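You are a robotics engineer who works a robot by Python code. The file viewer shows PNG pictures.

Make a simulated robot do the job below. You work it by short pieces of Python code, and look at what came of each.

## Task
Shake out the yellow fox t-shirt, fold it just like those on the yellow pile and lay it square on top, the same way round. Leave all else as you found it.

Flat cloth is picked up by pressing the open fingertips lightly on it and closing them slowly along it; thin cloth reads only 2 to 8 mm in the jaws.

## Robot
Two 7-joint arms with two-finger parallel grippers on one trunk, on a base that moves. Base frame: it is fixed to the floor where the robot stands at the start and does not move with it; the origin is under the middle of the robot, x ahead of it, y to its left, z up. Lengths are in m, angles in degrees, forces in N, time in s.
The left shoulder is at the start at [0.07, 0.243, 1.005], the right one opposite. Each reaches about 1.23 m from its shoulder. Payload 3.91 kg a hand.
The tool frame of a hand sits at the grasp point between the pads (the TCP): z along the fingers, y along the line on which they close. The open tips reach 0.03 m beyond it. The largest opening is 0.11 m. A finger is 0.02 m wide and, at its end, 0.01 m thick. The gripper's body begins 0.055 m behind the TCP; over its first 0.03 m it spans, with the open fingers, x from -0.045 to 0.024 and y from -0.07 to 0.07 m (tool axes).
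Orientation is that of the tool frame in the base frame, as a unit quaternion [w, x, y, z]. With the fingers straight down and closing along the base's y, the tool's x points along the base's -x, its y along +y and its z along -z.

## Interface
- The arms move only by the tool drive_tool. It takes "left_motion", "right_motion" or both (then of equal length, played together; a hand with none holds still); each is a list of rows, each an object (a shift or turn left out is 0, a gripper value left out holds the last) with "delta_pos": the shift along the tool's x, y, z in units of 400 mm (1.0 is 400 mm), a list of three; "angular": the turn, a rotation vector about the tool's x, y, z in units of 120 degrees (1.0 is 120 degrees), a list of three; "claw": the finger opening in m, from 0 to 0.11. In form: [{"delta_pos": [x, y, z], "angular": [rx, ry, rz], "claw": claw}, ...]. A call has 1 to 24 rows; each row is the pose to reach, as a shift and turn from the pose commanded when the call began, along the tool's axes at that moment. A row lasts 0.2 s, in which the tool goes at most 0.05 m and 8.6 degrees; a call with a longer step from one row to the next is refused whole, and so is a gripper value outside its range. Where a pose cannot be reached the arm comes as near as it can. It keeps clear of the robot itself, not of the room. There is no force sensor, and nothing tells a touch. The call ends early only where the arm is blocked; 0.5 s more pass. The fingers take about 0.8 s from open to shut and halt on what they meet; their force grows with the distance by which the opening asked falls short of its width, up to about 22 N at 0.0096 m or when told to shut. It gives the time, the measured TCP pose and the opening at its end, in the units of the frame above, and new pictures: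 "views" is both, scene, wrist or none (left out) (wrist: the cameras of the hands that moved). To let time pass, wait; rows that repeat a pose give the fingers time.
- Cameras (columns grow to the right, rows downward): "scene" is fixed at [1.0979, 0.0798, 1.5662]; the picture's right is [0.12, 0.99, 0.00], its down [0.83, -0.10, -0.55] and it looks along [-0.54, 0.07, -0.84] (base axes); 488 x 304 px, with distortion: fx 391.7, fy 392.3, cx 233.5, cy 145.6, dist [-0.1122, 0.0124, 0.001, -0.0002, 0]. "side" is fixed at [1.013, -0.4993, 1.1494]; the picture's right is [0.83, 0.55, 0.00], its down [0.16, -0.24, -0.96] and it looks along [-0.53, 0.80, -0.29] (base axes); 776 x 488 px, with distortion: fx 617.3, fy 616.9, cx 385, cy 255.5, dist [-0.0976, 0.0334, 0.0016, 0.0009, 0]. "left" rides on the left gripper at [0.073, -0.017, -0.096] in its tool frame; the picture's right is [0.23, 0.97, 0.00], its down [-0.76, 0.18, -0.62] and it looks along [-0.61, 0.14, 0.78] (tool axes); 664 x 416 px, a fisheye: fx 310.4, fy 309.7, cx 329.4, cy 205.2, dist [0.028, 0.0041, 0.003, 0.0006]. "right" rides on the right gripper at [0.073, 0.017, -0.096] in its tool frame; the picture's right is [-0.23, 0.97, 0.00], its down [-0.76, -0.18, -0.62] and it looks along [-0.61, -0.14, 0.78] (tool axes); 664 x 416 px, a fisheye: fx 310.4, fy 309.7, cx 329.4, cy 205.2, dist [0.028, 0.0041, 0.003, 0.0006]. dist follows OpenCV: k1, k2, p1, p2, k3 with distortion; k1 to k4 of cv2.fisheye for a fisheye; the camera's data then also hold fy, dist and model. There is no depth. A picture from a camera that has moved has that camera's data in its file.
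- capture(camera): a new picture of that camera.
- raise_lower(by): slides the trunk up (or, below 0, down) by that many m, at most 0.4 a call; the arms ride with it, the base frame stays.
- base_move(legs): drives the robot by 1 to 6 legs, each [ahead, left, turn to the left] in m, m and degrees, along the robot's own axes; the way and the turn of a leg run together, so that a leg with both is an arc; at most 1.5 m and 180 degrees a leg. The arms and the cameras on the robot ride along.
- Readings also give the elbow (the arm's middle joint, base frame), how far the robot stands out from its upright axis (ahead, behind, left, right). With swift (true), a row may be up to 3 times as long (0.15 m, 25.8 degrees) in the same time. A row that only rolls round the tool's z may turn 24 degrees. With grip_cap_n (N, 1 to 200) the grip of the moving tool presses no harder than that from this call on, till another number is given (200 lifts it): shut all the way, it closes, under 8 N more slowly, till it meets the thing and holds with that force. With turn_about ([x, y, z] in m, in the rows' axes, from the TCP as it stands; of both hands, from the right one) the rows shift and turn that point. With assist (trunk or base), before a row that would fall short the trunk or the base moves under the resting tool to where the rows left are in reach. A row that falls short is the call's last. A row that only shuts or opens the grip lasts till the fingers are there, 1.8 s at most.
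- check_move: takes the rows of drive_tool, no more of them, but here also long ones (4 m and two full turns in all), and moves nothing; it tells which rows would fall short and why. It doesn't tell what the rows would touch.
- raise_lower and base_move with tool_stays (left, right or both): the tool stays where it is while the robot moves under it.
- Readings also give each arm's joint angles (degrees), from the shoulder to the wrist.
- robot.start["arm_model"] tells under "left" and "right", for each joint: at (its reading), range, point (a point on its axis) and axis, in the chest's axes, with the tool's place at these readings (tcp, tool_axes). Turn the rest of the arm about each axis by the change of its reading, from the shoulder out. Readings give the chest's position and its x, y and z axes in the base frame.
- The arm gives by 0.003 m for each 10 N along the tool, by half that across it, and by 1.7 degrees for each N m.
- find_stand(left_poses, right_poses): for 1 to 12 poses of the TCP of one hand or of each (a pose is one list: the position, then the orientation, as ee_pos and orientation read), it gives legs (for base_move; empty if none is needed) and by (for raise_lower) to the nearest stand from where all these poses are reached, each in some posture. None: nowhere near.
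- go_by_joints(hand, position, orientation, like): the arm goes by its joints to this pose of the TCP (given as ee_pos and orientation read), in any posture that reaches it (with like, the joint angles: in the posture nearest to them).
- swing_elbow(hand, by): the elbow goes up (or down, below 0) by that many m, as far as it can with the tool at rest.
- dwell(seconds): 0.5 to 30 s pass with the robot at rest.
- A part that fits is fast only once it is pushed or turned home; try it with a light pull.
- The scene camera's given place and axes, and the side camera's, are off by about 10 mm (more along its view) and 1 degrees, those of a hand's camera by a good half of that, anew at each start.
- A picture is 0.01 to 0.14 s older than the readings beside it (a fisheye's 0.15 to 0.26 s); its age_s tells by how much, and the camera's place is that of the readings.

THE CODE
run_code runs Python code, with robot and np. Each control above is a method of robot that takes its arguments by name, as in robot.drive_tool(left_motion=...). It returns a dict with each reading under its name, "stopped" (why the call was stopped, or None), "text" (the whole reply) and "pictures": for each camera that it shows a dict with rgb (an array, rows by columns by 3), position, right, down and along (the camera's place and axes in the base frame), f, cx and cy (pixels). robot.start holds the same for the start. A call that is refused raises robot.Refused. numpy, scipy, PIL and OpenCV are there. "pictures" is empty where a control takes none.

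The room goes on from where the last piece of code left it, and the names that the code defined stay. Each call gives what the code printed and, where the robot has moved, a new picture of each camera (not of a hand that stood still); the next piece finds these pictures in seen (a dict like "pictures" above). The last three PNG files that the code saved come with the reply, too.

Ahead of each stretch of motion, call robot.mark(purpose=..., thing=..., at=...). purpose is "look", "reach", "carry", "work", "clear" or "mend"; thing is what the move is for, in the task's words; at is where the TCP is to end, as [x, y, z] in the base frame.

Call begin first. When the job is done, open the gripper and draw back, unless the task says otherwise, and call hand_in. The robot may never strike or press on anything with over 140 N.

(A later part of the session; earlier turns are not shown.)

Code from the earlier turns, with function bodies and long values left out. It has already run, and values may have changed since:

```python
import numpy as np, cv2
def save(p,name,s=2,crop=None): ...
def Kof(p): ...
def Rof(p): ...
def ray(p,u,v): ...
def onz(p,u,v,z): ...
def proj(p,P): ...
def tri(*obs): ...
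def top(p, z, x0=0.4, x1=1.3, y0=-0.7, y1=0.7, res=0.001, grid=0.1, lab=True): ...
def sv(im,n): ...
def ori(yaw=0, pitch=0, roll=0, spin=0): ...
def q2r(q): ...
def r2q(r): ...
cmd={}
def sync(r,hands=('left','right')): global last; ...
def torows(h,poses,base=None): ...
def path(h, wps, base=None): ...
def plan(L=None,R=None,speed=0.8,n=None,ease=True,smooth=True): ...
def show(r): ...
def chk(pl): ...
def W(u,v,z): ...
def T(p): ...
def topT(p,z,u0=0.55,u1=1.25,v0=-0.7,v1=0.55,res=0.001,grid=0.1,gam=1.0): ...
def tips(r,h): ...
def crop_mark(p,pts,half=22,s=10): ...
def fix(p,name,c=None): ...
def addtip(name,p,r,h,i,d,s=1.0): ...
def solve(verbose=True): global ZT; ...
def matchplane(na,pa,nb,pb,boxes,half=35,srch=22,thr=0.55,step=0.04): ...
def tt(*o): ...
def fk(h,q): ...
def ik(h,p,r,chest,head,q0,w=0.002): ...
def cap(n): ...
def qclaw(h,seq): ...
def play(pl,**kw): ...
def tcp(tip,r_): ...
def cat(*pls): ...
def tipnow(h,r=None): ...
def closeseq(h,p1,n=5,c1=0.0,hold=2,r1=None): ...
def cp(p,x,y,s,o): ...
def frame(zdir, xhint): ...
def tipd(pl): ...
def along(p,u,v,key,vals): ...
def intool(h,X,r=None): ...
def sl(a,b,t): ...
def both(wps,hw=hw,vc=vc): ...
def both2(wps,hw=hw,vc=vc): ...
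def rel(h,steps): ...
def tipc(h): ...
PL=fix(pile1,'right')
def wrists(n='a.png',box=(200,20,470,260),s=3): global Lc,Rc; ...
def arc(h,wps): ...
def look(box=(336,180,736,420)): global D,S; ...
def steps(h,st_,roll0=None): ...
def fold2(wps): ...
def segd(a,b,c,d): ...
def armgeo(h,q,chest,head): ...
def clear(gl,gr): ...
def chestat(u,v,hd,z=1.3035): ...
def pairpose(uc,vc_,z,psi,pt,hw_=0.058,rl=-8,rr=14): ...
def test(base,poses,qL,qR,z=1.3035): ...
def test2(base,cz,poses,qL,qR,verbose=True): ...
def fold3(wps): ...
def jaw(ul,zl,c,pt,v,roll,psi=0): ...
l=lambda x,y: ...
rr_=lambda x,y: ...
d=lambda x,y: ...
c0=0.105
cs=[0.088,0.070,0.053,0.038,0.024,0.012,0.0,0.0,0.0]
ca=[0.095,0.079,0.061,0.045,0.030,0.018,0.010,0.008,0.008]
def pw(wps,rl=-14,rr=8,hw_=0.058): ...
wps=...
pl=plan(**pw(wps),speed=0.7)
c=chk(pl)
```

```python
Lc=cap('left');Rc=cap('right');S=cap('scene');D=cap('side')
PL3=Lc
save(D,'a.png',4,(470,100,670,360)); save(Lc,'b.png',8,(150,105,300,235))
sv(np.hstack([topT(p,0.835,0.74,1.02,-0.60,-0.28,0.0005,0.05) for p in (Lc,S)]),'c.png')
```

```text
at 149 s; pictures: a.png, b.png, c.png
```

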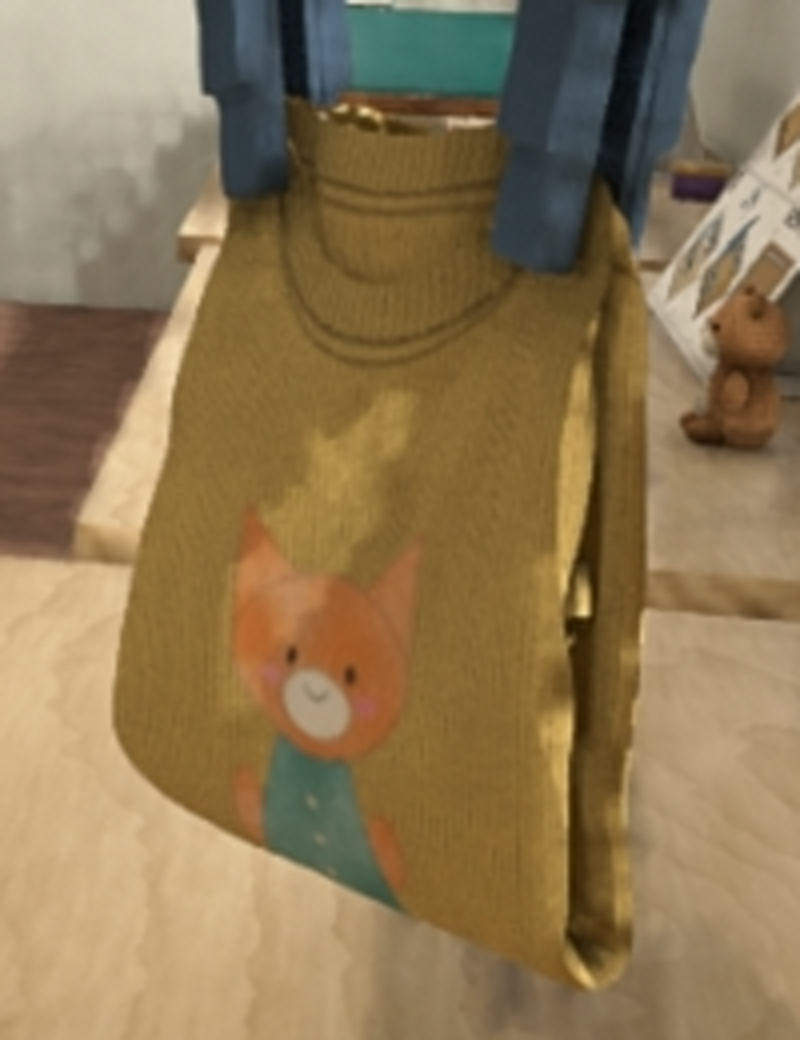

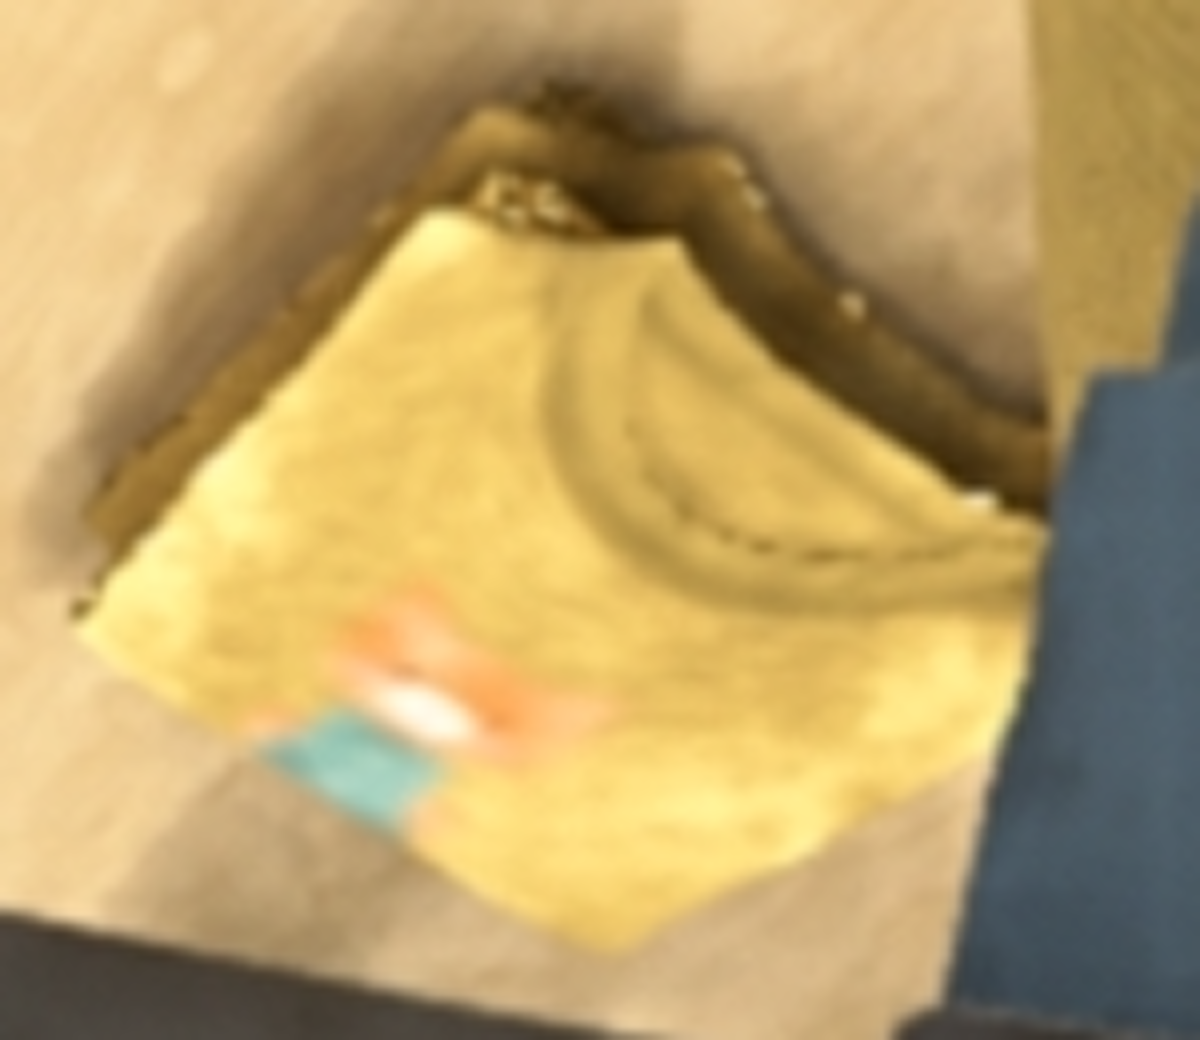

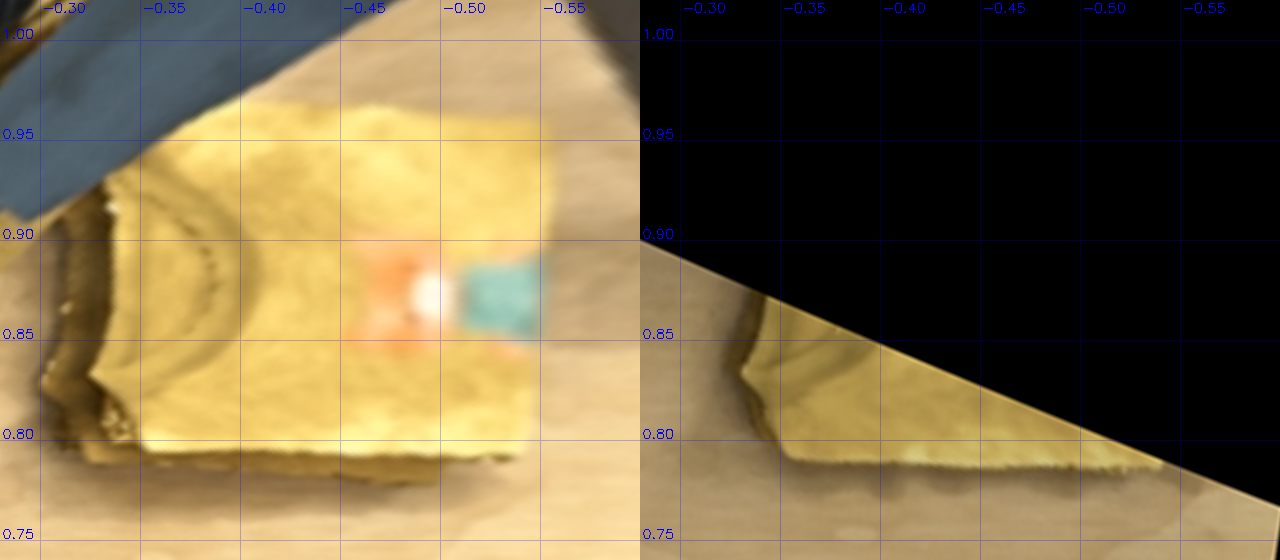

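```python
tl,tr=tipnow('left'),tipnow('right'); mid=(tl+tr)/2; lat=(tl-tr); lat[2]=0; lat/=np.linalg.norm(lat); nrm=np.array([lat[1],-lat[0],0])
def onplane(o,off=0.0):
    p,x,y=o; a=T(onz(p,x,y,0.9)); c0_=T(np.array(p['position'])); d_=a-c0_
    t=((mid+off*nrm-c0_)@nrm)/(d_@nrm); X=c0_+t*d_; return (round(float((X-mid)@lat),3),round(float(X[2]-mid[2]),3))
d=lambda x,y:cp(D,x,y,4,(470,100))
for n_,x,y,off in [('Rbottom',595,988,0),('Redge low',567,900,-0.01),('Redge mid',560,480,-0.012),('Ledge low',115,720,-0.01),('Lbottom',150,780,-0.005),('Ledge mid',170,400,-0.012),('fox nose',316,695,-0.012),('fox bottom',335,880,-0.005),('neck front',370,360,-0.01),('Lneck',290,97,-0.003),('Ltip',255,195,-0.008),('Rtip',535,270,-0.008)]:
    print(n_,onplane(d(x,y),off))
print(tt(d(595,988),(S,235,273)))
# pile corner heights
for nm,a,b in [('neck near',cp(Lc,680,238,8,(150,105)),(0.834,-0.331)),('shoulder near',cp(Lc,440,212,8,(150,105)),(0.791,-0.354))]:
    uv=proj(S,W(b[0],b[1],0.835)); print(nm,tt(a,(S,float(uv[0]),float(uv[1]))))
def same(pa,xa,ya,pb,ub,vb):
    uv=proj(pb,W(ub,vb,0.835)); return tt((pa,xa,ya),(pb,float(uv[0]),float(uv[1])))
nose=cp(Lc,420,710,8,(150,105)); print('nose',same(*nose,PL,0.867,-0.498))
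```

```text
Rbottom (-0.1, -0.169)
Redge low (-0.098, -0.146)
Redge mid (-0.08, -0.048)
Ledge low (0.116, -0.172)
Lbottom (0.1, -0.187)
Ledge mid (0.094, -0.065)
fox nose (0.008, -0.129)
fox bottom (0.0, -0.181)
neck front (0.0, -0.036)
Lneck (0.057, 0.026)
Ltip (0.063, -0.001)
Rtip (-0.058, -0.003)
(array([ 0.893, -0.181,  0.88 ]), [0.0039, 0.0039])
neck near (array([ 0.834, -0.33 ,  0.83 ]), [0.0018, 0.0018])
shoulder near (array([ 0.794, -0.352,  0.837]), [0.0023, 0.0023])
nose (array([ 0.87 , -0.498,  0.833]), [0.0015, 0.0015])
at 149 s; pictures: none, as the robot has not moved
```

```python
def ucl(v): return 0.878+(v+0.368)*0.045
wps=[(0.842,-0.25,1.062,52,0),(0.856,-0.38,1.056,72,0),(0.866,-0.49,1.048,84,-1),(ucl(-0.55),-0.550,1.034,87,-3)]
pl=plan(**pw(wps),speed=0.65)
c=chk(pl)
if 'every row' in c['text']:
    r=play(pl); print(tipnow('left'),tipnow('right'),T(np.array(r['right_elbow'])),T(np.array(r['left_elbow'])))
```

```text
16 rows: every row is in reach
t 153.0 stopped None
  left [0.9358, -0.2663, 1.0611] [0.124, -0.133, 0.983, -0.008] open 0.0067 q [80.5, -9.5, -83.2, 71.7, 66.0, -86.5, 67.3] elbow [0.5388, 0.0995, 1.2225]
  right [1.0586, -0.2355, 1.0645] [-0.066, -0.128, 0.989, -0.033] open 0.0072 q [91.1, 48.8, -96.2, 78.3, -85.3, 92.3, -137.3] elbow [0.7675, -0.6177, 1.3058]
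[ 0.813  -0.5471  1.032 ] [ 0.9278 -0.5556  1.0348] [ 0.53617427 -0.82651479  1.3058    ] [ 0.54292227 -0.07376383  1.2225    ]
at 153 s; pictures: scene, right, left, side
```

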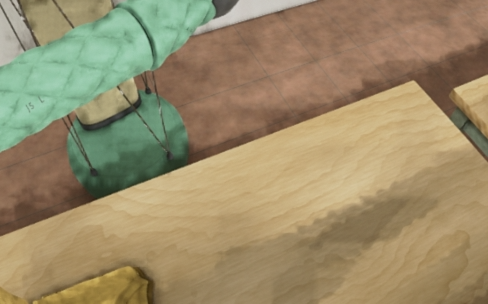

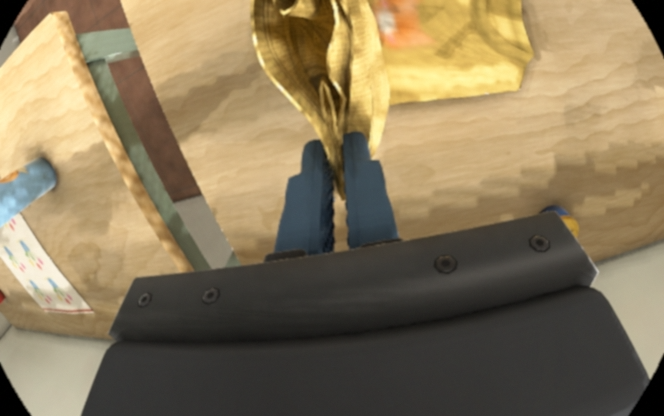

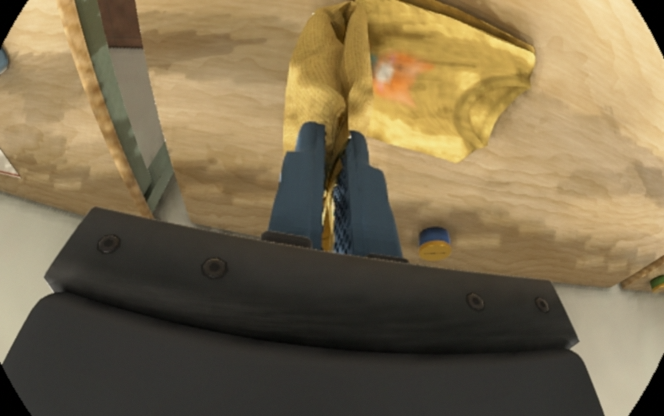

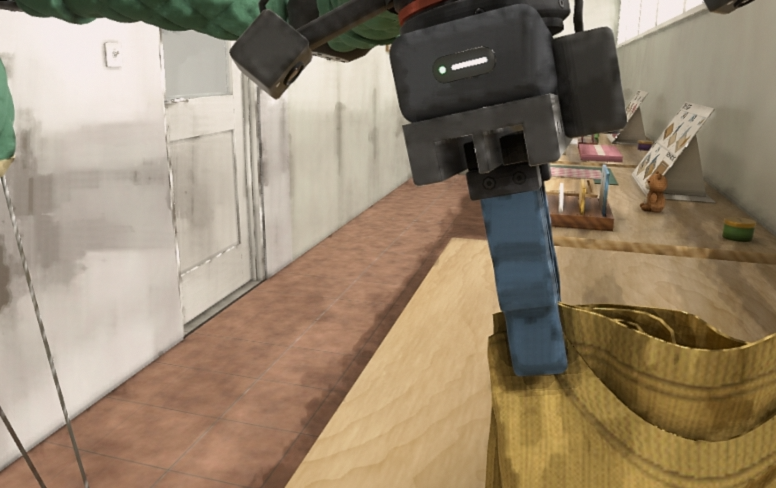

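```python
import time; time.sleep(1.0)
Lc=cap('left');Rc=cap('right')
save(Lc,'a.png',4,(250,0,560,190)); save(Rc,'b.png',4,(240,0,550,190))
sv(np.hstack([topT(p,0.835,0.74,1.02,-0.60,-0.28,0.0005,0.05) for p in (Lc,Rc)]),'c.png')
PL4,PR4=Lc,Rc
```

```text
at 154 s; pictures: a.png, b.png, c.png
```

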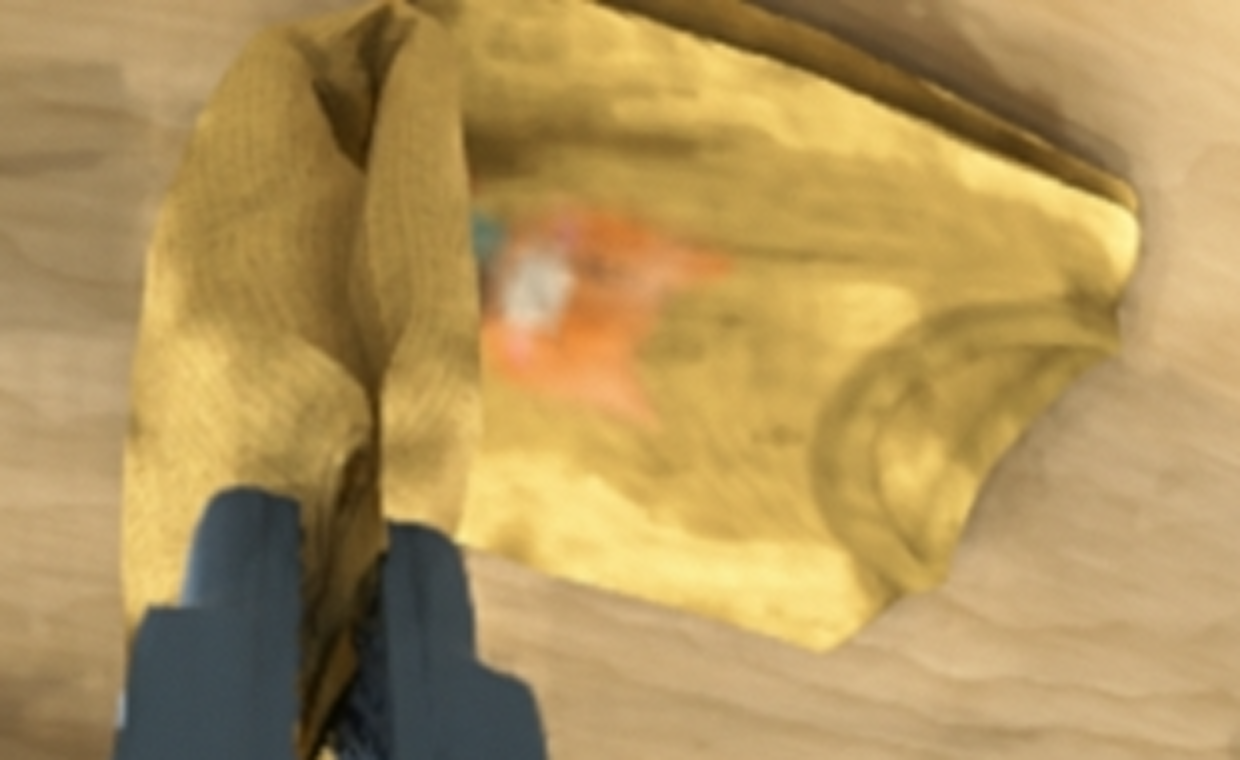

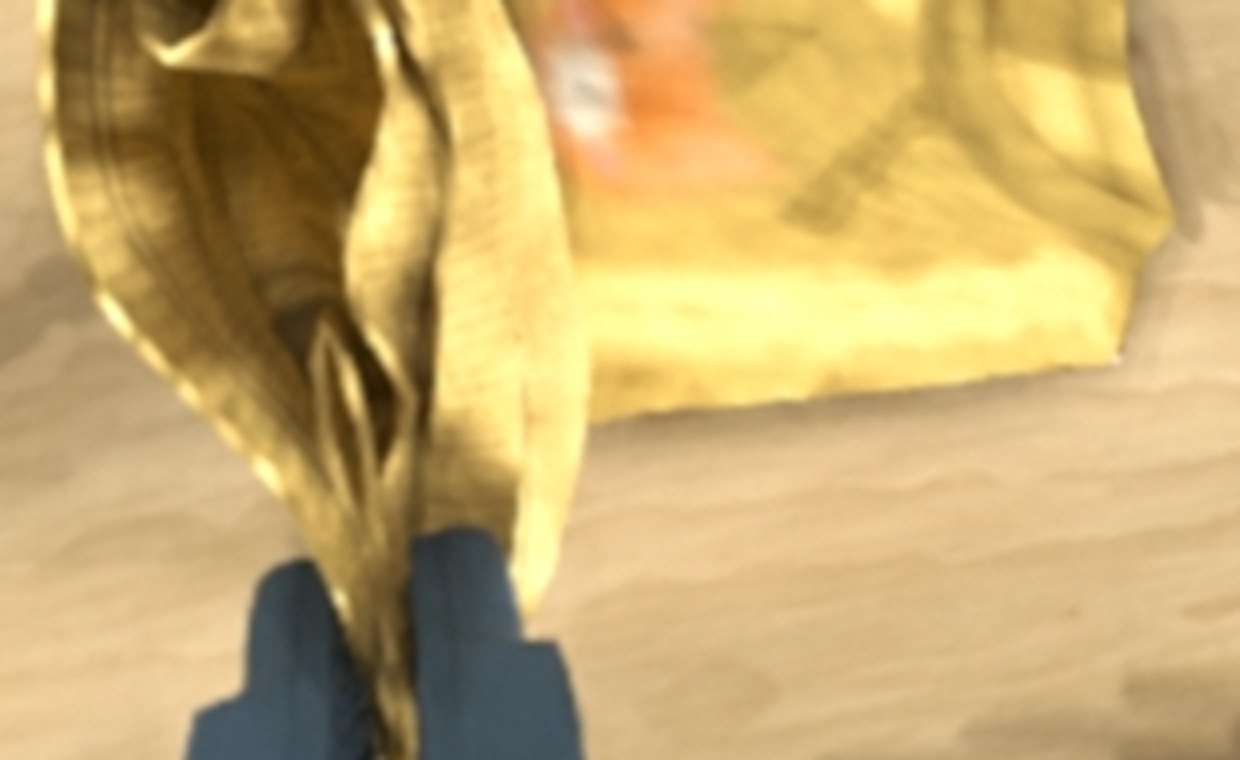

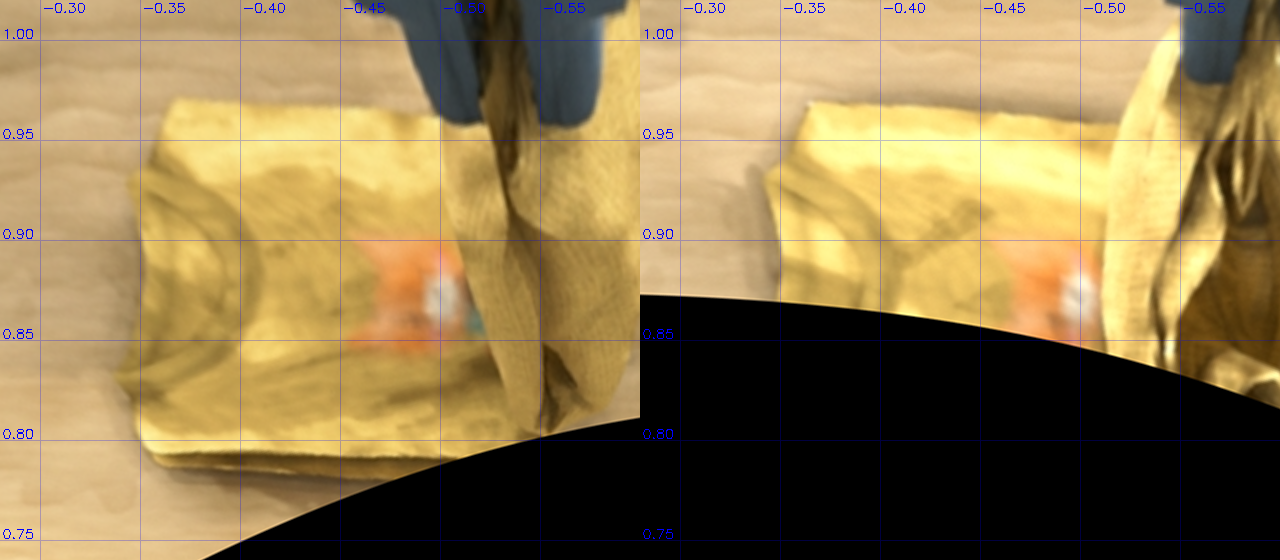

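```python
def ucl(v): return 0.878+(v+0.368)*0.072
wps=[(ucl(-0.548),-0.548,1.016,86,-5),(ucl(-0.533),-0.533,1.002,85.5,-11),(ucl(-0.493),-0.493,0.978,85.5,-22),(ucl(-0.448),-0.448,0.945,85.5,-32)]
pl=plan(**pw(wps),speed=0.45)
c=chk(pl)
if 'every row' in c['text']:
    r=play(pl); print(tipnow('left'),tipnow('right'))
    Lc=cap('left');Rc=cap('right');S=cap('scene')
    save(Lc,'a.png',4,(170,0,500,200)); save(Rc,'b.png',4,(170,0,500,200))
    sv(np.hstack([topT(p,0.84,0.74,1.02,-0.60,-0.28,0.0005,0.05) for p in (Lc,Rc)]),'c.png')
```

```text
9 rows: every row is in reach
t 156.6 stopped None
  left [0.9025, -0.1523, 0.9709] [0.148, -0.149, 0.943, -0.257] open 0.0066 q [65.5, 8.8, -75.4, 84.5, 69.2, -62.9, 59.7] elbow [0.4336, 0.2386, 1.0896]
  right [1.0261, -0.1227, 0.9697] [-0.036, -0.097, 0.954, -0.281] open 0.0072 q [88.8, 30.4, -107.0, 69.3, -97.1, 103.2, -124.6] elbow [0.7889, -0.4479, 1.2836]
[ 0.8158 -0.4425  0.9462] [ 0.9309 -0.4524  0.9445]
at 157 s; pictures: scene, right, left, side, a.png, b.png, c.png
```

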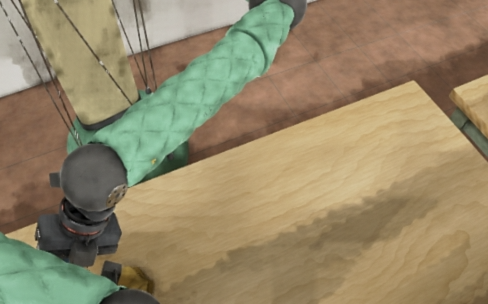

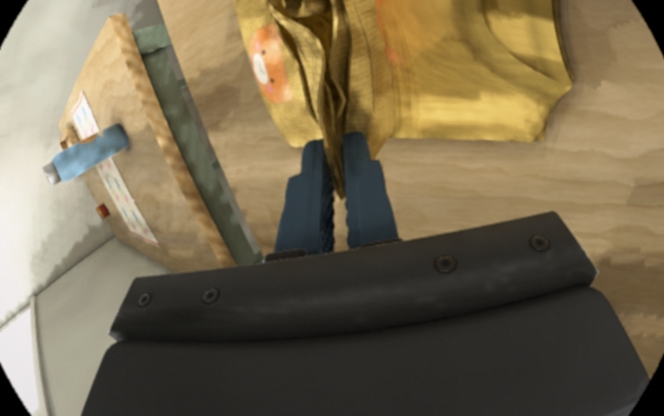

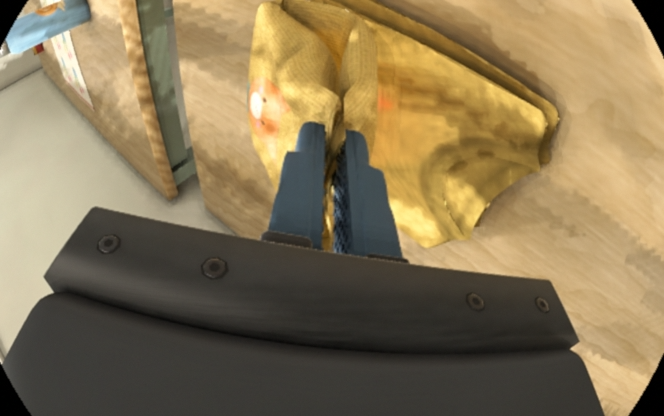

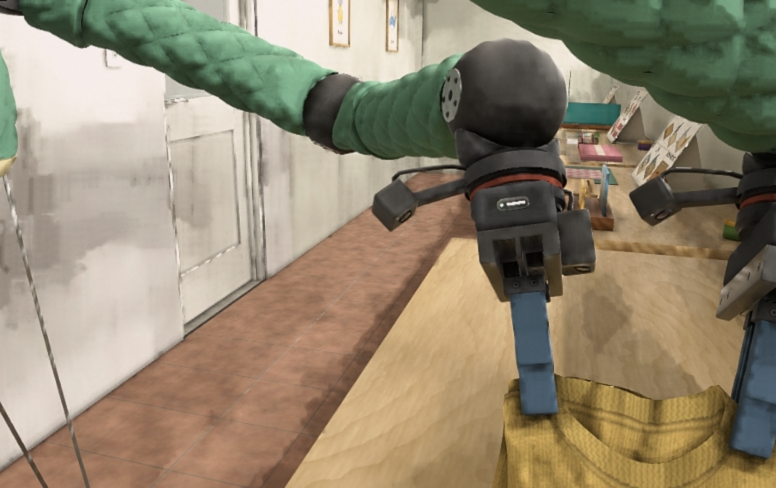

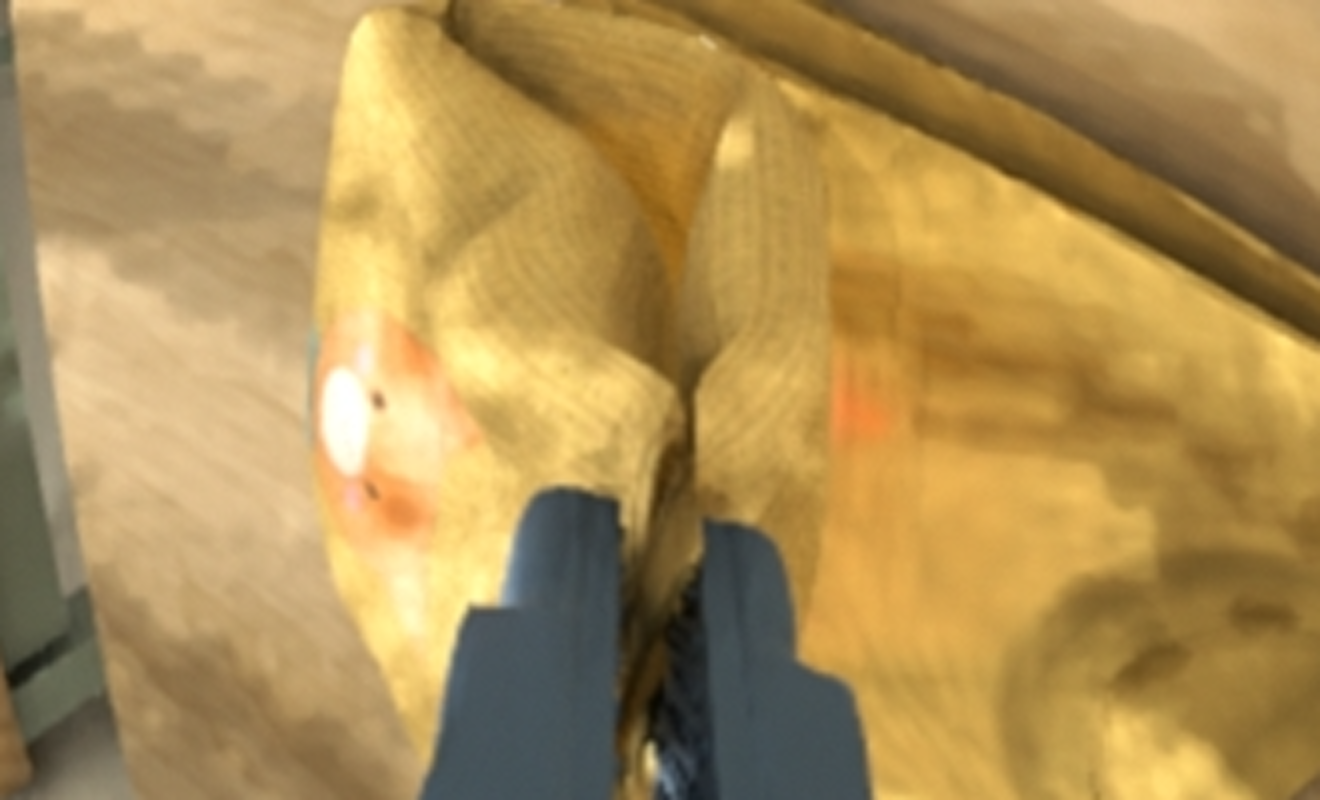

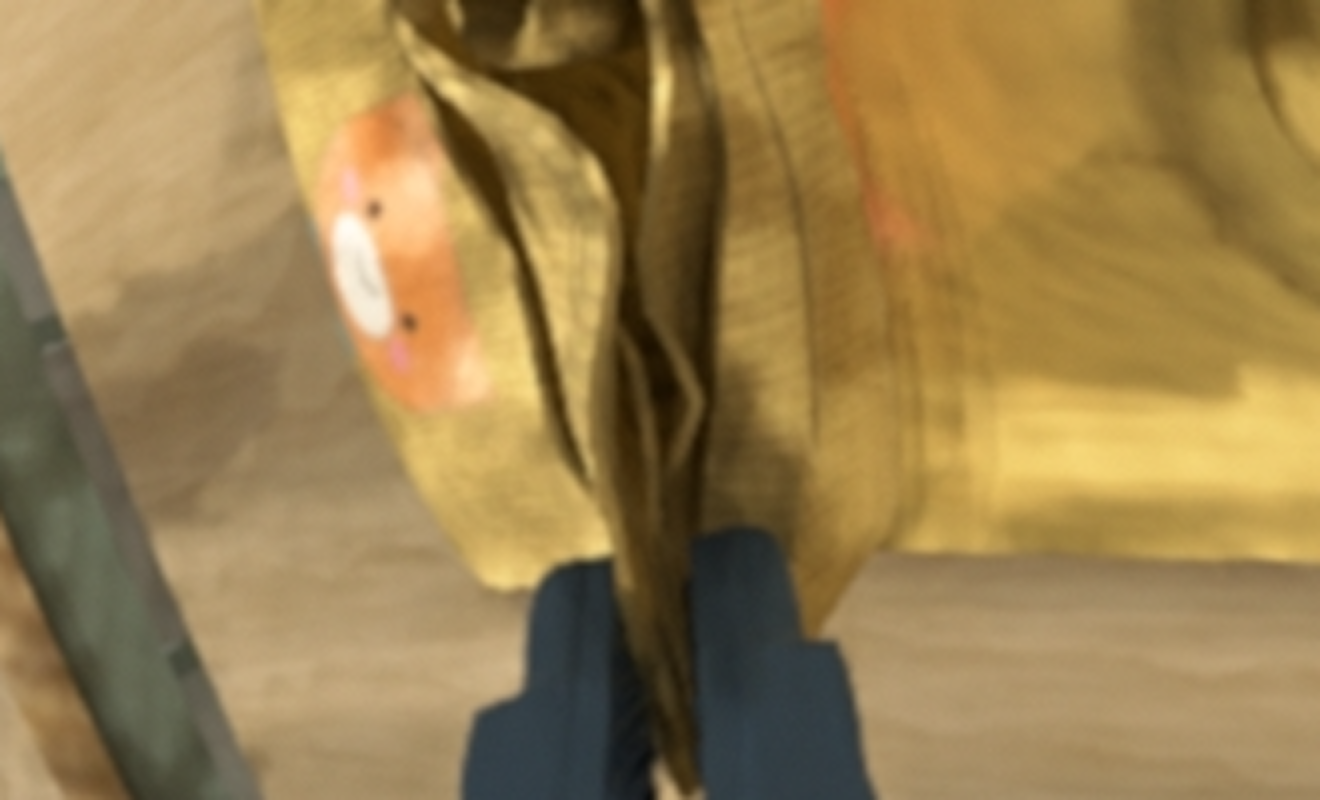

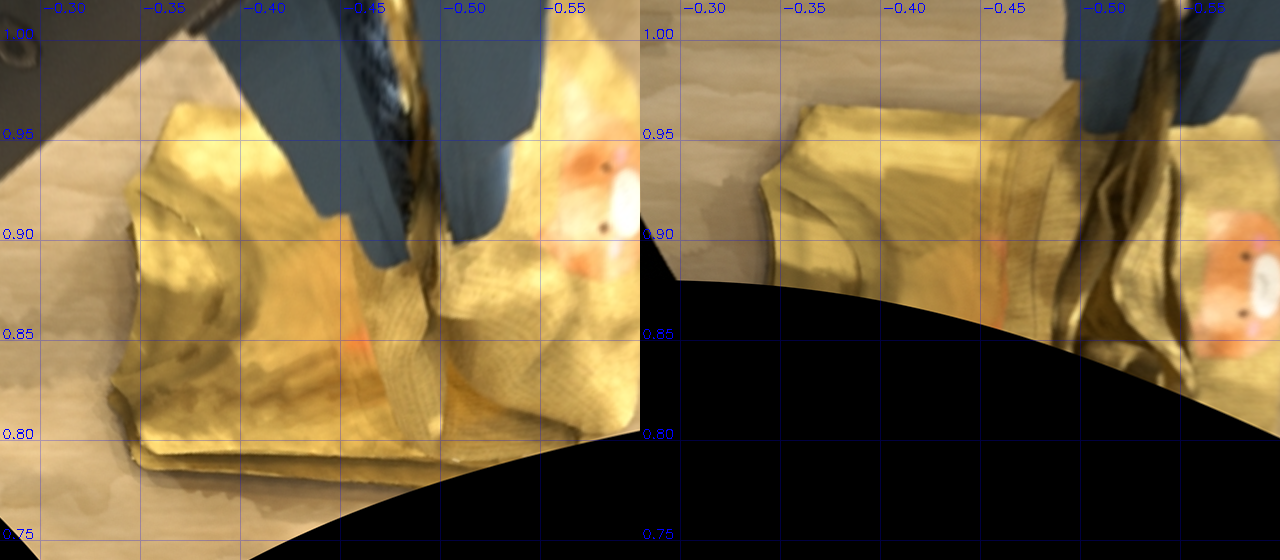

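```python
print('nose',tt(cp(Lc,345,420,4,(170,0)),cp(Rc,362,275,4,(170,0))))
wps=[(ucl(-0.408),-0.408,0.910,85.5,-41),(ucl(-0.380),-0.380,0.878,85.5,-47),(ucl(-0.370),-0.370,0.860,85.5,-50)]
pl=plan(**pw(wps),speed=0.45)
c=chk(pl)
if 'every row' in c['text']:
    r=play(pl); print(tipnow('left'),tipnow('right'))
    Lc=cap('left');Rc=cap('right');S=cap('scene')
    save(Lc,'a.png',4,(130,0,460,240)); save(Rc,'b.png',4,(130,0,460,240))
    sv(np.hstack([topT(p,0.85,0.74,1.02,-0.60,-0.28,0.0005,0.05) for p in (Lc,Rc)]),'c.png')
```

```text
nose (array([ 0.879, -0.552,  0.88 ]), [0.0016, 0.0016])
7 rows: every row is in reach
t 159.1 stopped None
  left [0.8834, -0.0712, 0.8784] [0.161, -0.158, 0.887, -0.404] open 0.0067 q [53.0, 16.2, -68.0, 82.3, 82.3, -49.4, 39.6] elbow [0.3481, 0.2729, 0.9971]
  right [1.0047, -0.0391, 0.8791] [-0.012, -0.078, 0.901, -0.427] open 0.0073 q [82.2, 13.2, -114.5, 50.4, -102.2, 109.8, -124.1] elbow [0.7552, -0.2927, 1.2168]
[ 0.8225 -0.3664  0.8597] [ 0.9363 -0.3733  0.86  ]
at 159 s; pictures: scene, right, left, side, a.png, b.png, c.png
```

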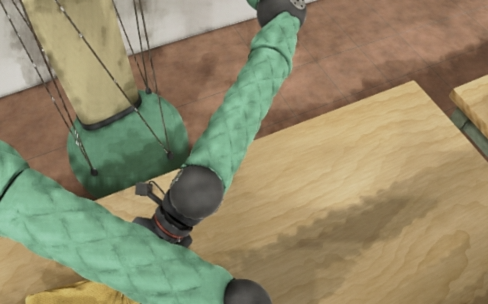

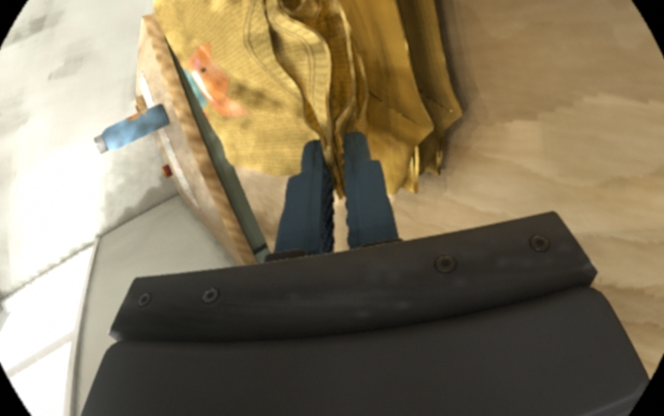

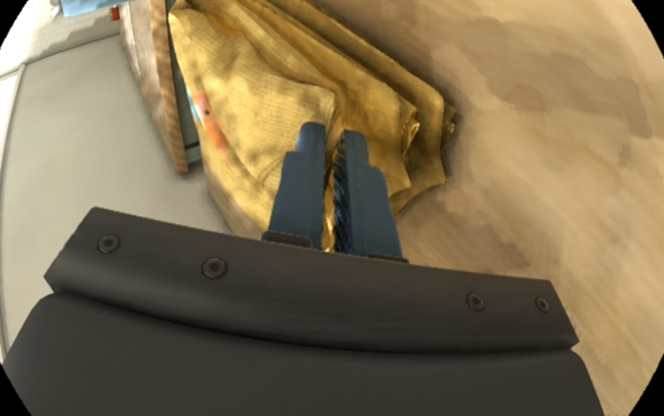

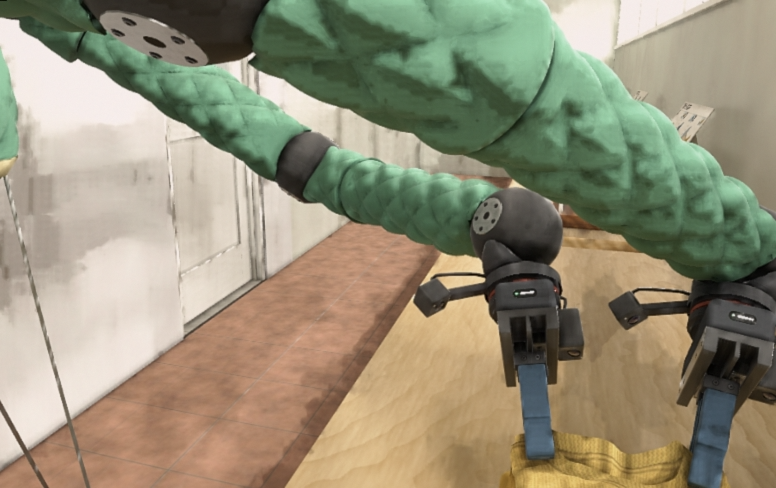

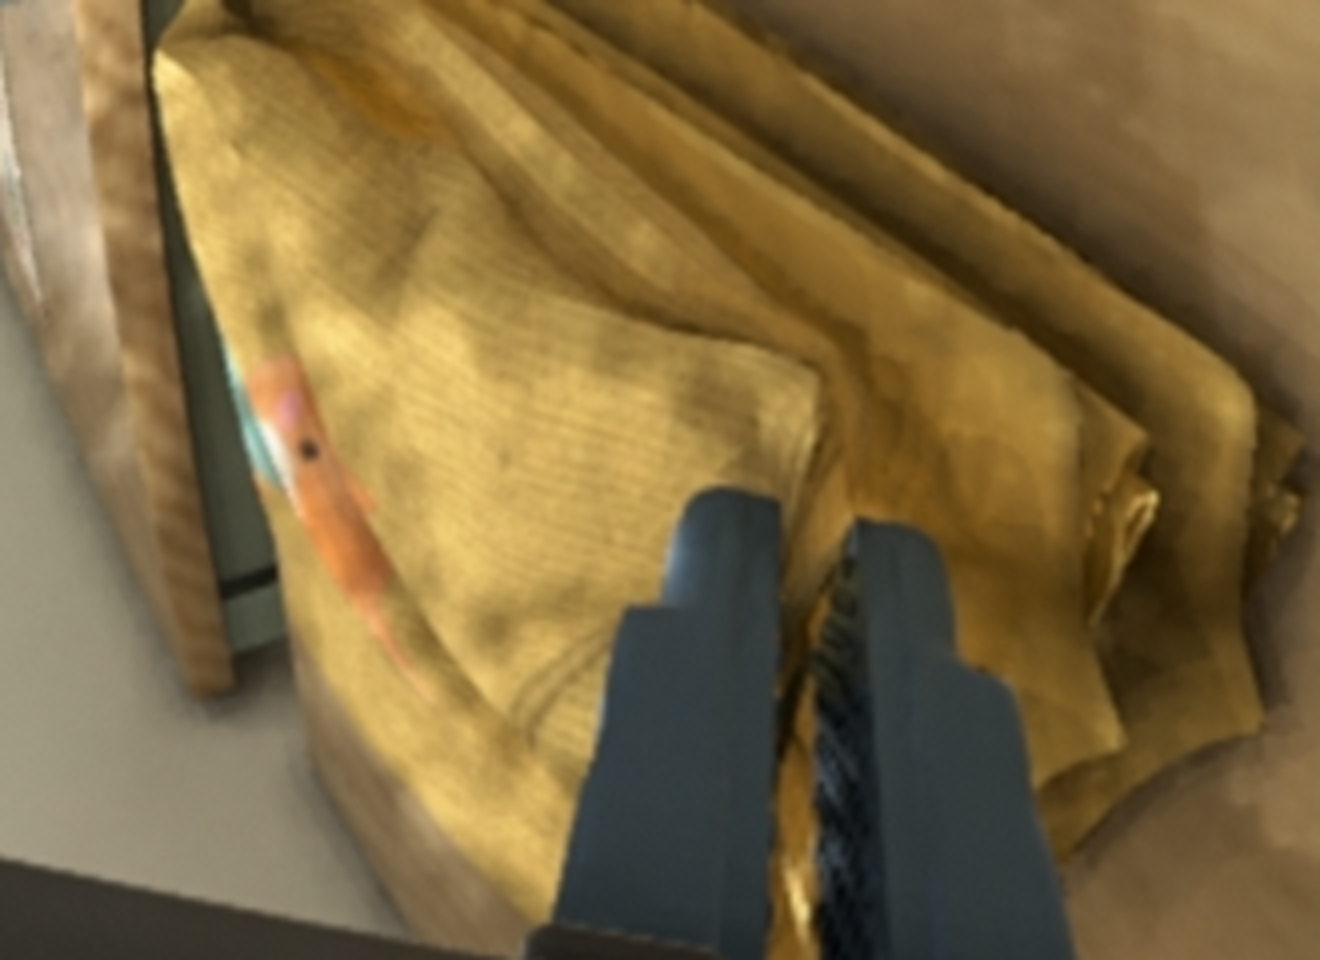

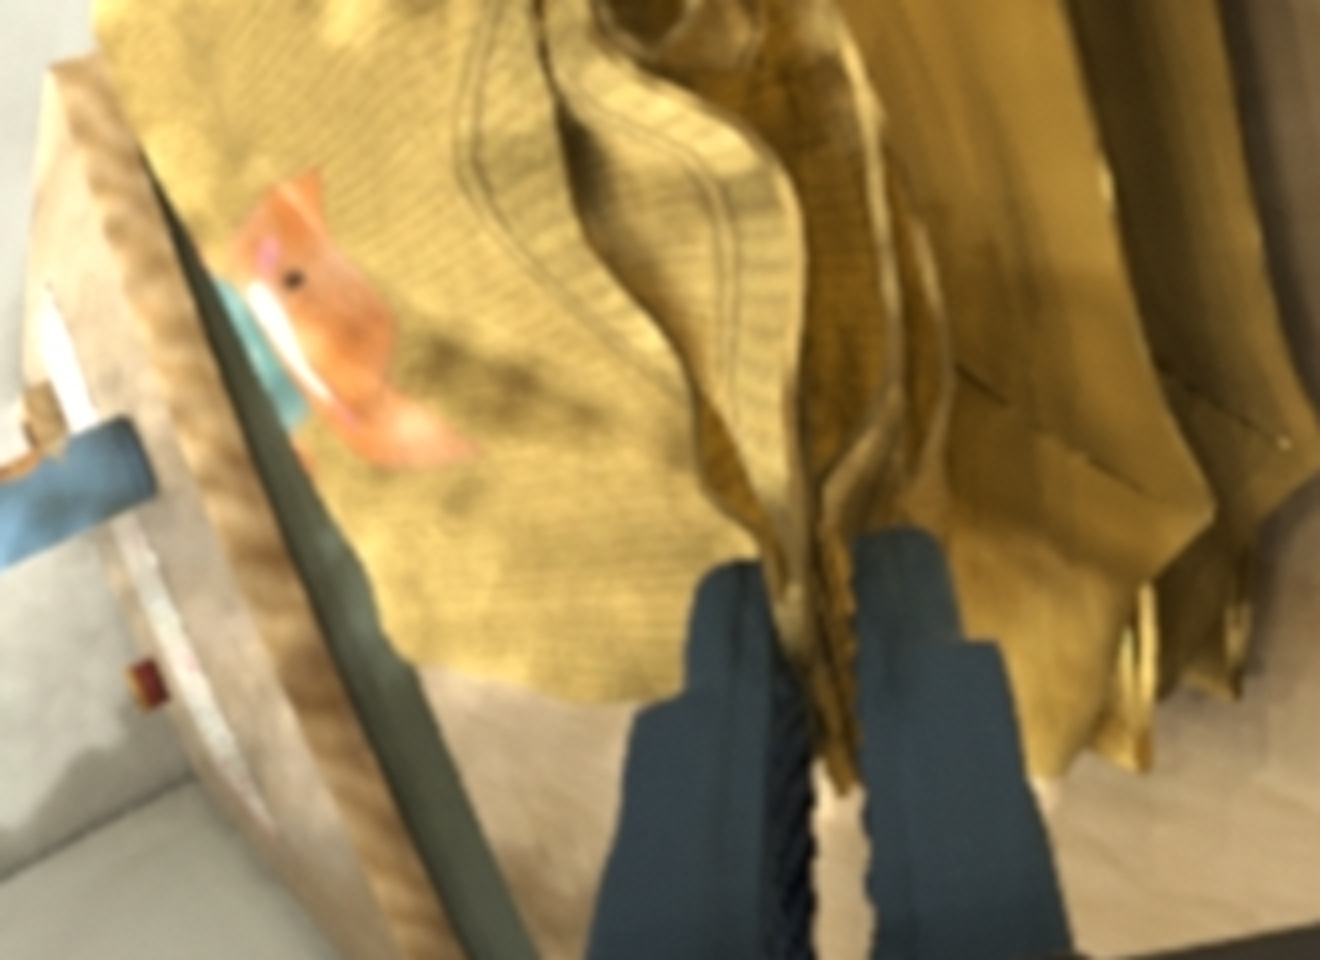

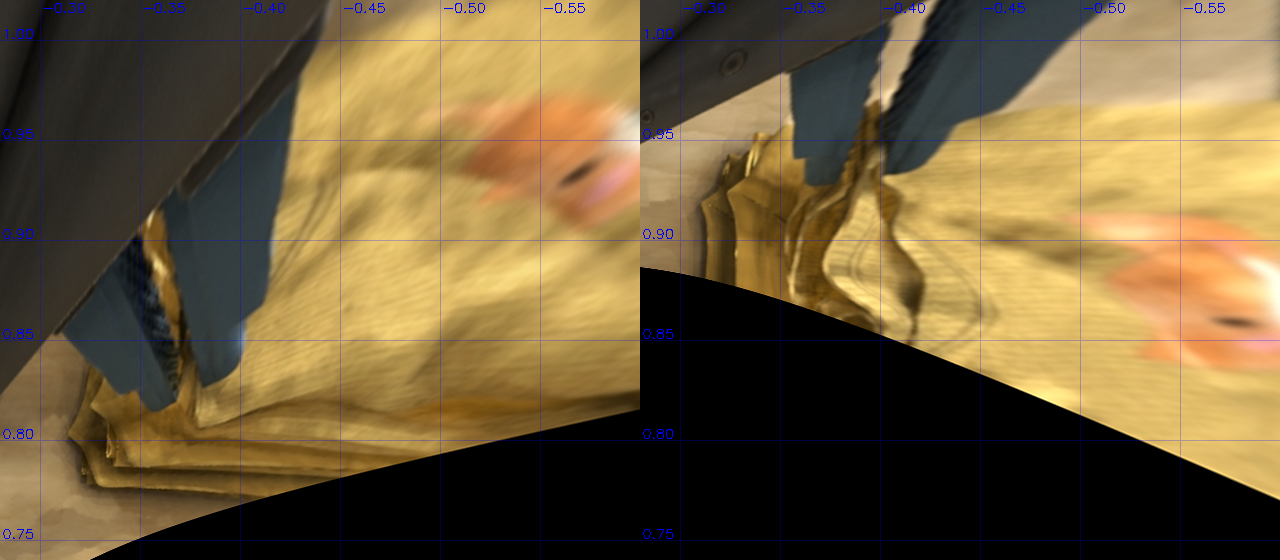

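```python
l=lambda x,y:cp(Lc,x,y,4,(130,0)); rr_=lambda x,y:cp(Rc,x,y,4,(130,0))
print('eye',tt(l(309,449),rr_(293,279)))
print('near ear',tt(l(378,508),rr_(320,168)),'far ear',tt(l(438,700),rr_(480,452)))
print('teal near end',tt(l(222,338),rr_(208,272)))
D=cap('side')
save(S,'a.png',7,(10,255,170,304)); save(D,'b.png',4,(470,380,776,488))
sv(topT(S,0.85,0.74,0.92,-0.60,-0.28,0.0004,0.02),'c.png')
```

```text
eye (array([ 0.869, -0.479,  0.878]), [0.0007, 0.0007])
near ear (array([ 0.858, -0.442,  0.879]), [0.0009, 0.0009]) far ear (array([ 0.908, -0.442,  0.869]), [0.0009, 0.0009])
teal near end (array([ 0.859, -0.51 ,  0.885]), [0.0002, 0.0002])
at 159 s; pictures: a.png, b.png, c.png
```

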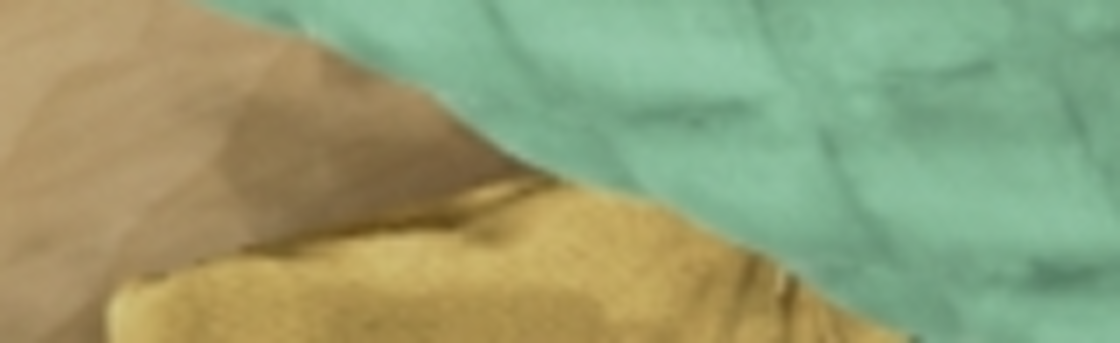

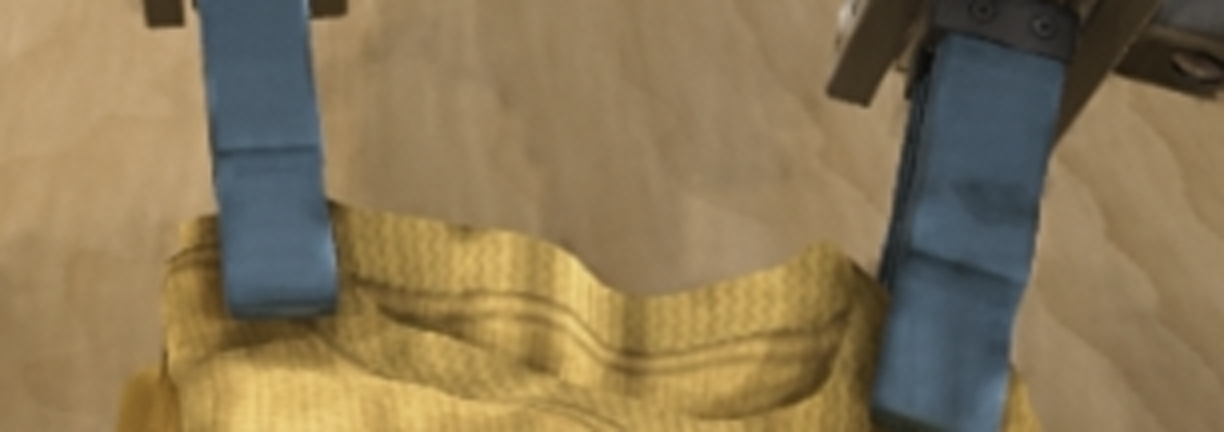

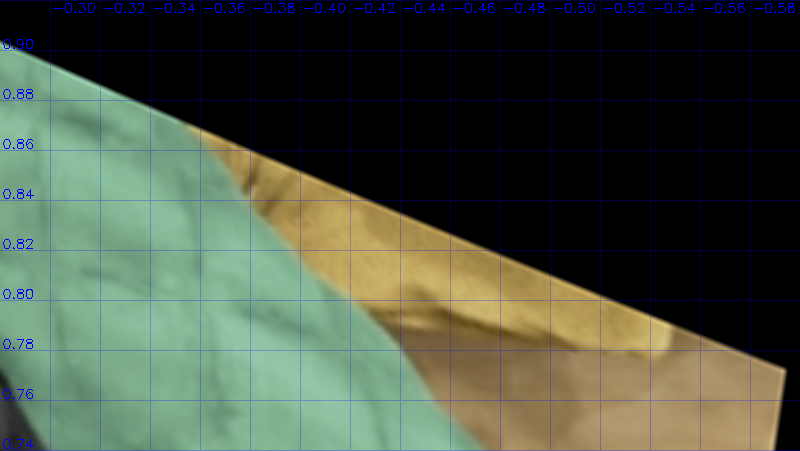

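```python
nn=W(-np.cos(np.radians(50))*np.cos(np.radians(85.5)),-np.cos(np.radians(50))*np.sin(np.radians(85.5)),np.sin(np.radians(50)))
op={h:closeseq(h,cmd[h]['p']+0.005*nn,2,c1=0.03,hold=1) for h in ('left','right')}
sv_={h:dict(cmd[h]) for h in cmd}
for h in op: cmd[h]={'p':op[h][-1][0],'r':op[h][-1][1],'c':op[h][-1][2]}
w=pw([(ucl(-0.345),-0.345,0.865,85.5,-49),(ucl(-0.315),-0.312,0.872,85.5,-47),(0.878,-0.288,0.905,85.5,-44),(0.872,-0.285,0.975,84,-36)])
for k in w: w[k]=[(p,g,c_) for (p,g,_),c_ in zip(w[k],(0.03,0.03,0.06,0.10))]
pl2=plan(**w,speed=0.5)
cmd.update(sv_)
pl=cat(op,pl2); c=chk(pl)
robot.mark(purpose='clear',thing='yellow fox t-shirt on the pile',at=list(map(float,w['L'][-1][0])))
if 'every row' in c['text']:
    r=play(pl); print(tipnow('left'),tipnow('right'))
    time.sleep(0.5)
    Lc=cap('left');Rc=cap('right');S=cap('scene');D=cap('side')
    save(Lc,'a.png',4,(130,0,460,240)); save(Rc,'b.png',4,(130,0,460,240))
    sv(np.hstack([topT(p,0.86,0.74,1.02,-0.60,-0.28,0.0005,0.05) for p in (Lc,Rc)]),'c.png')
```

```text
12 rows: every row is in reach
t 162.7 stopped None
  left [0.8504, 0.0049, 0.9968] [0.149, -0.137, 0.934, -0.294] open 0.1005 q [63.6, 23.5, -69.3, 92.2, 79.5, -63.3, 48.6] elbow [0.3414, 0.3441, 1.0894]
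  right [0.975, 0.0291, 0.9981] [-0.034, -0.081, 0.945, -0.314] open 0.1 q [91.7, 14.2, -112.3, 58.2, -88.7, 106.9, -119.7] elbow [0.7615, -0.2978, 1.3043]
[ 0.8149 -0.2788  0.9733] [ 0.9293 -0.2938  0.9741]
at 163 s; pictures: scene, right, left, side, a.png, b.png, c.png
```

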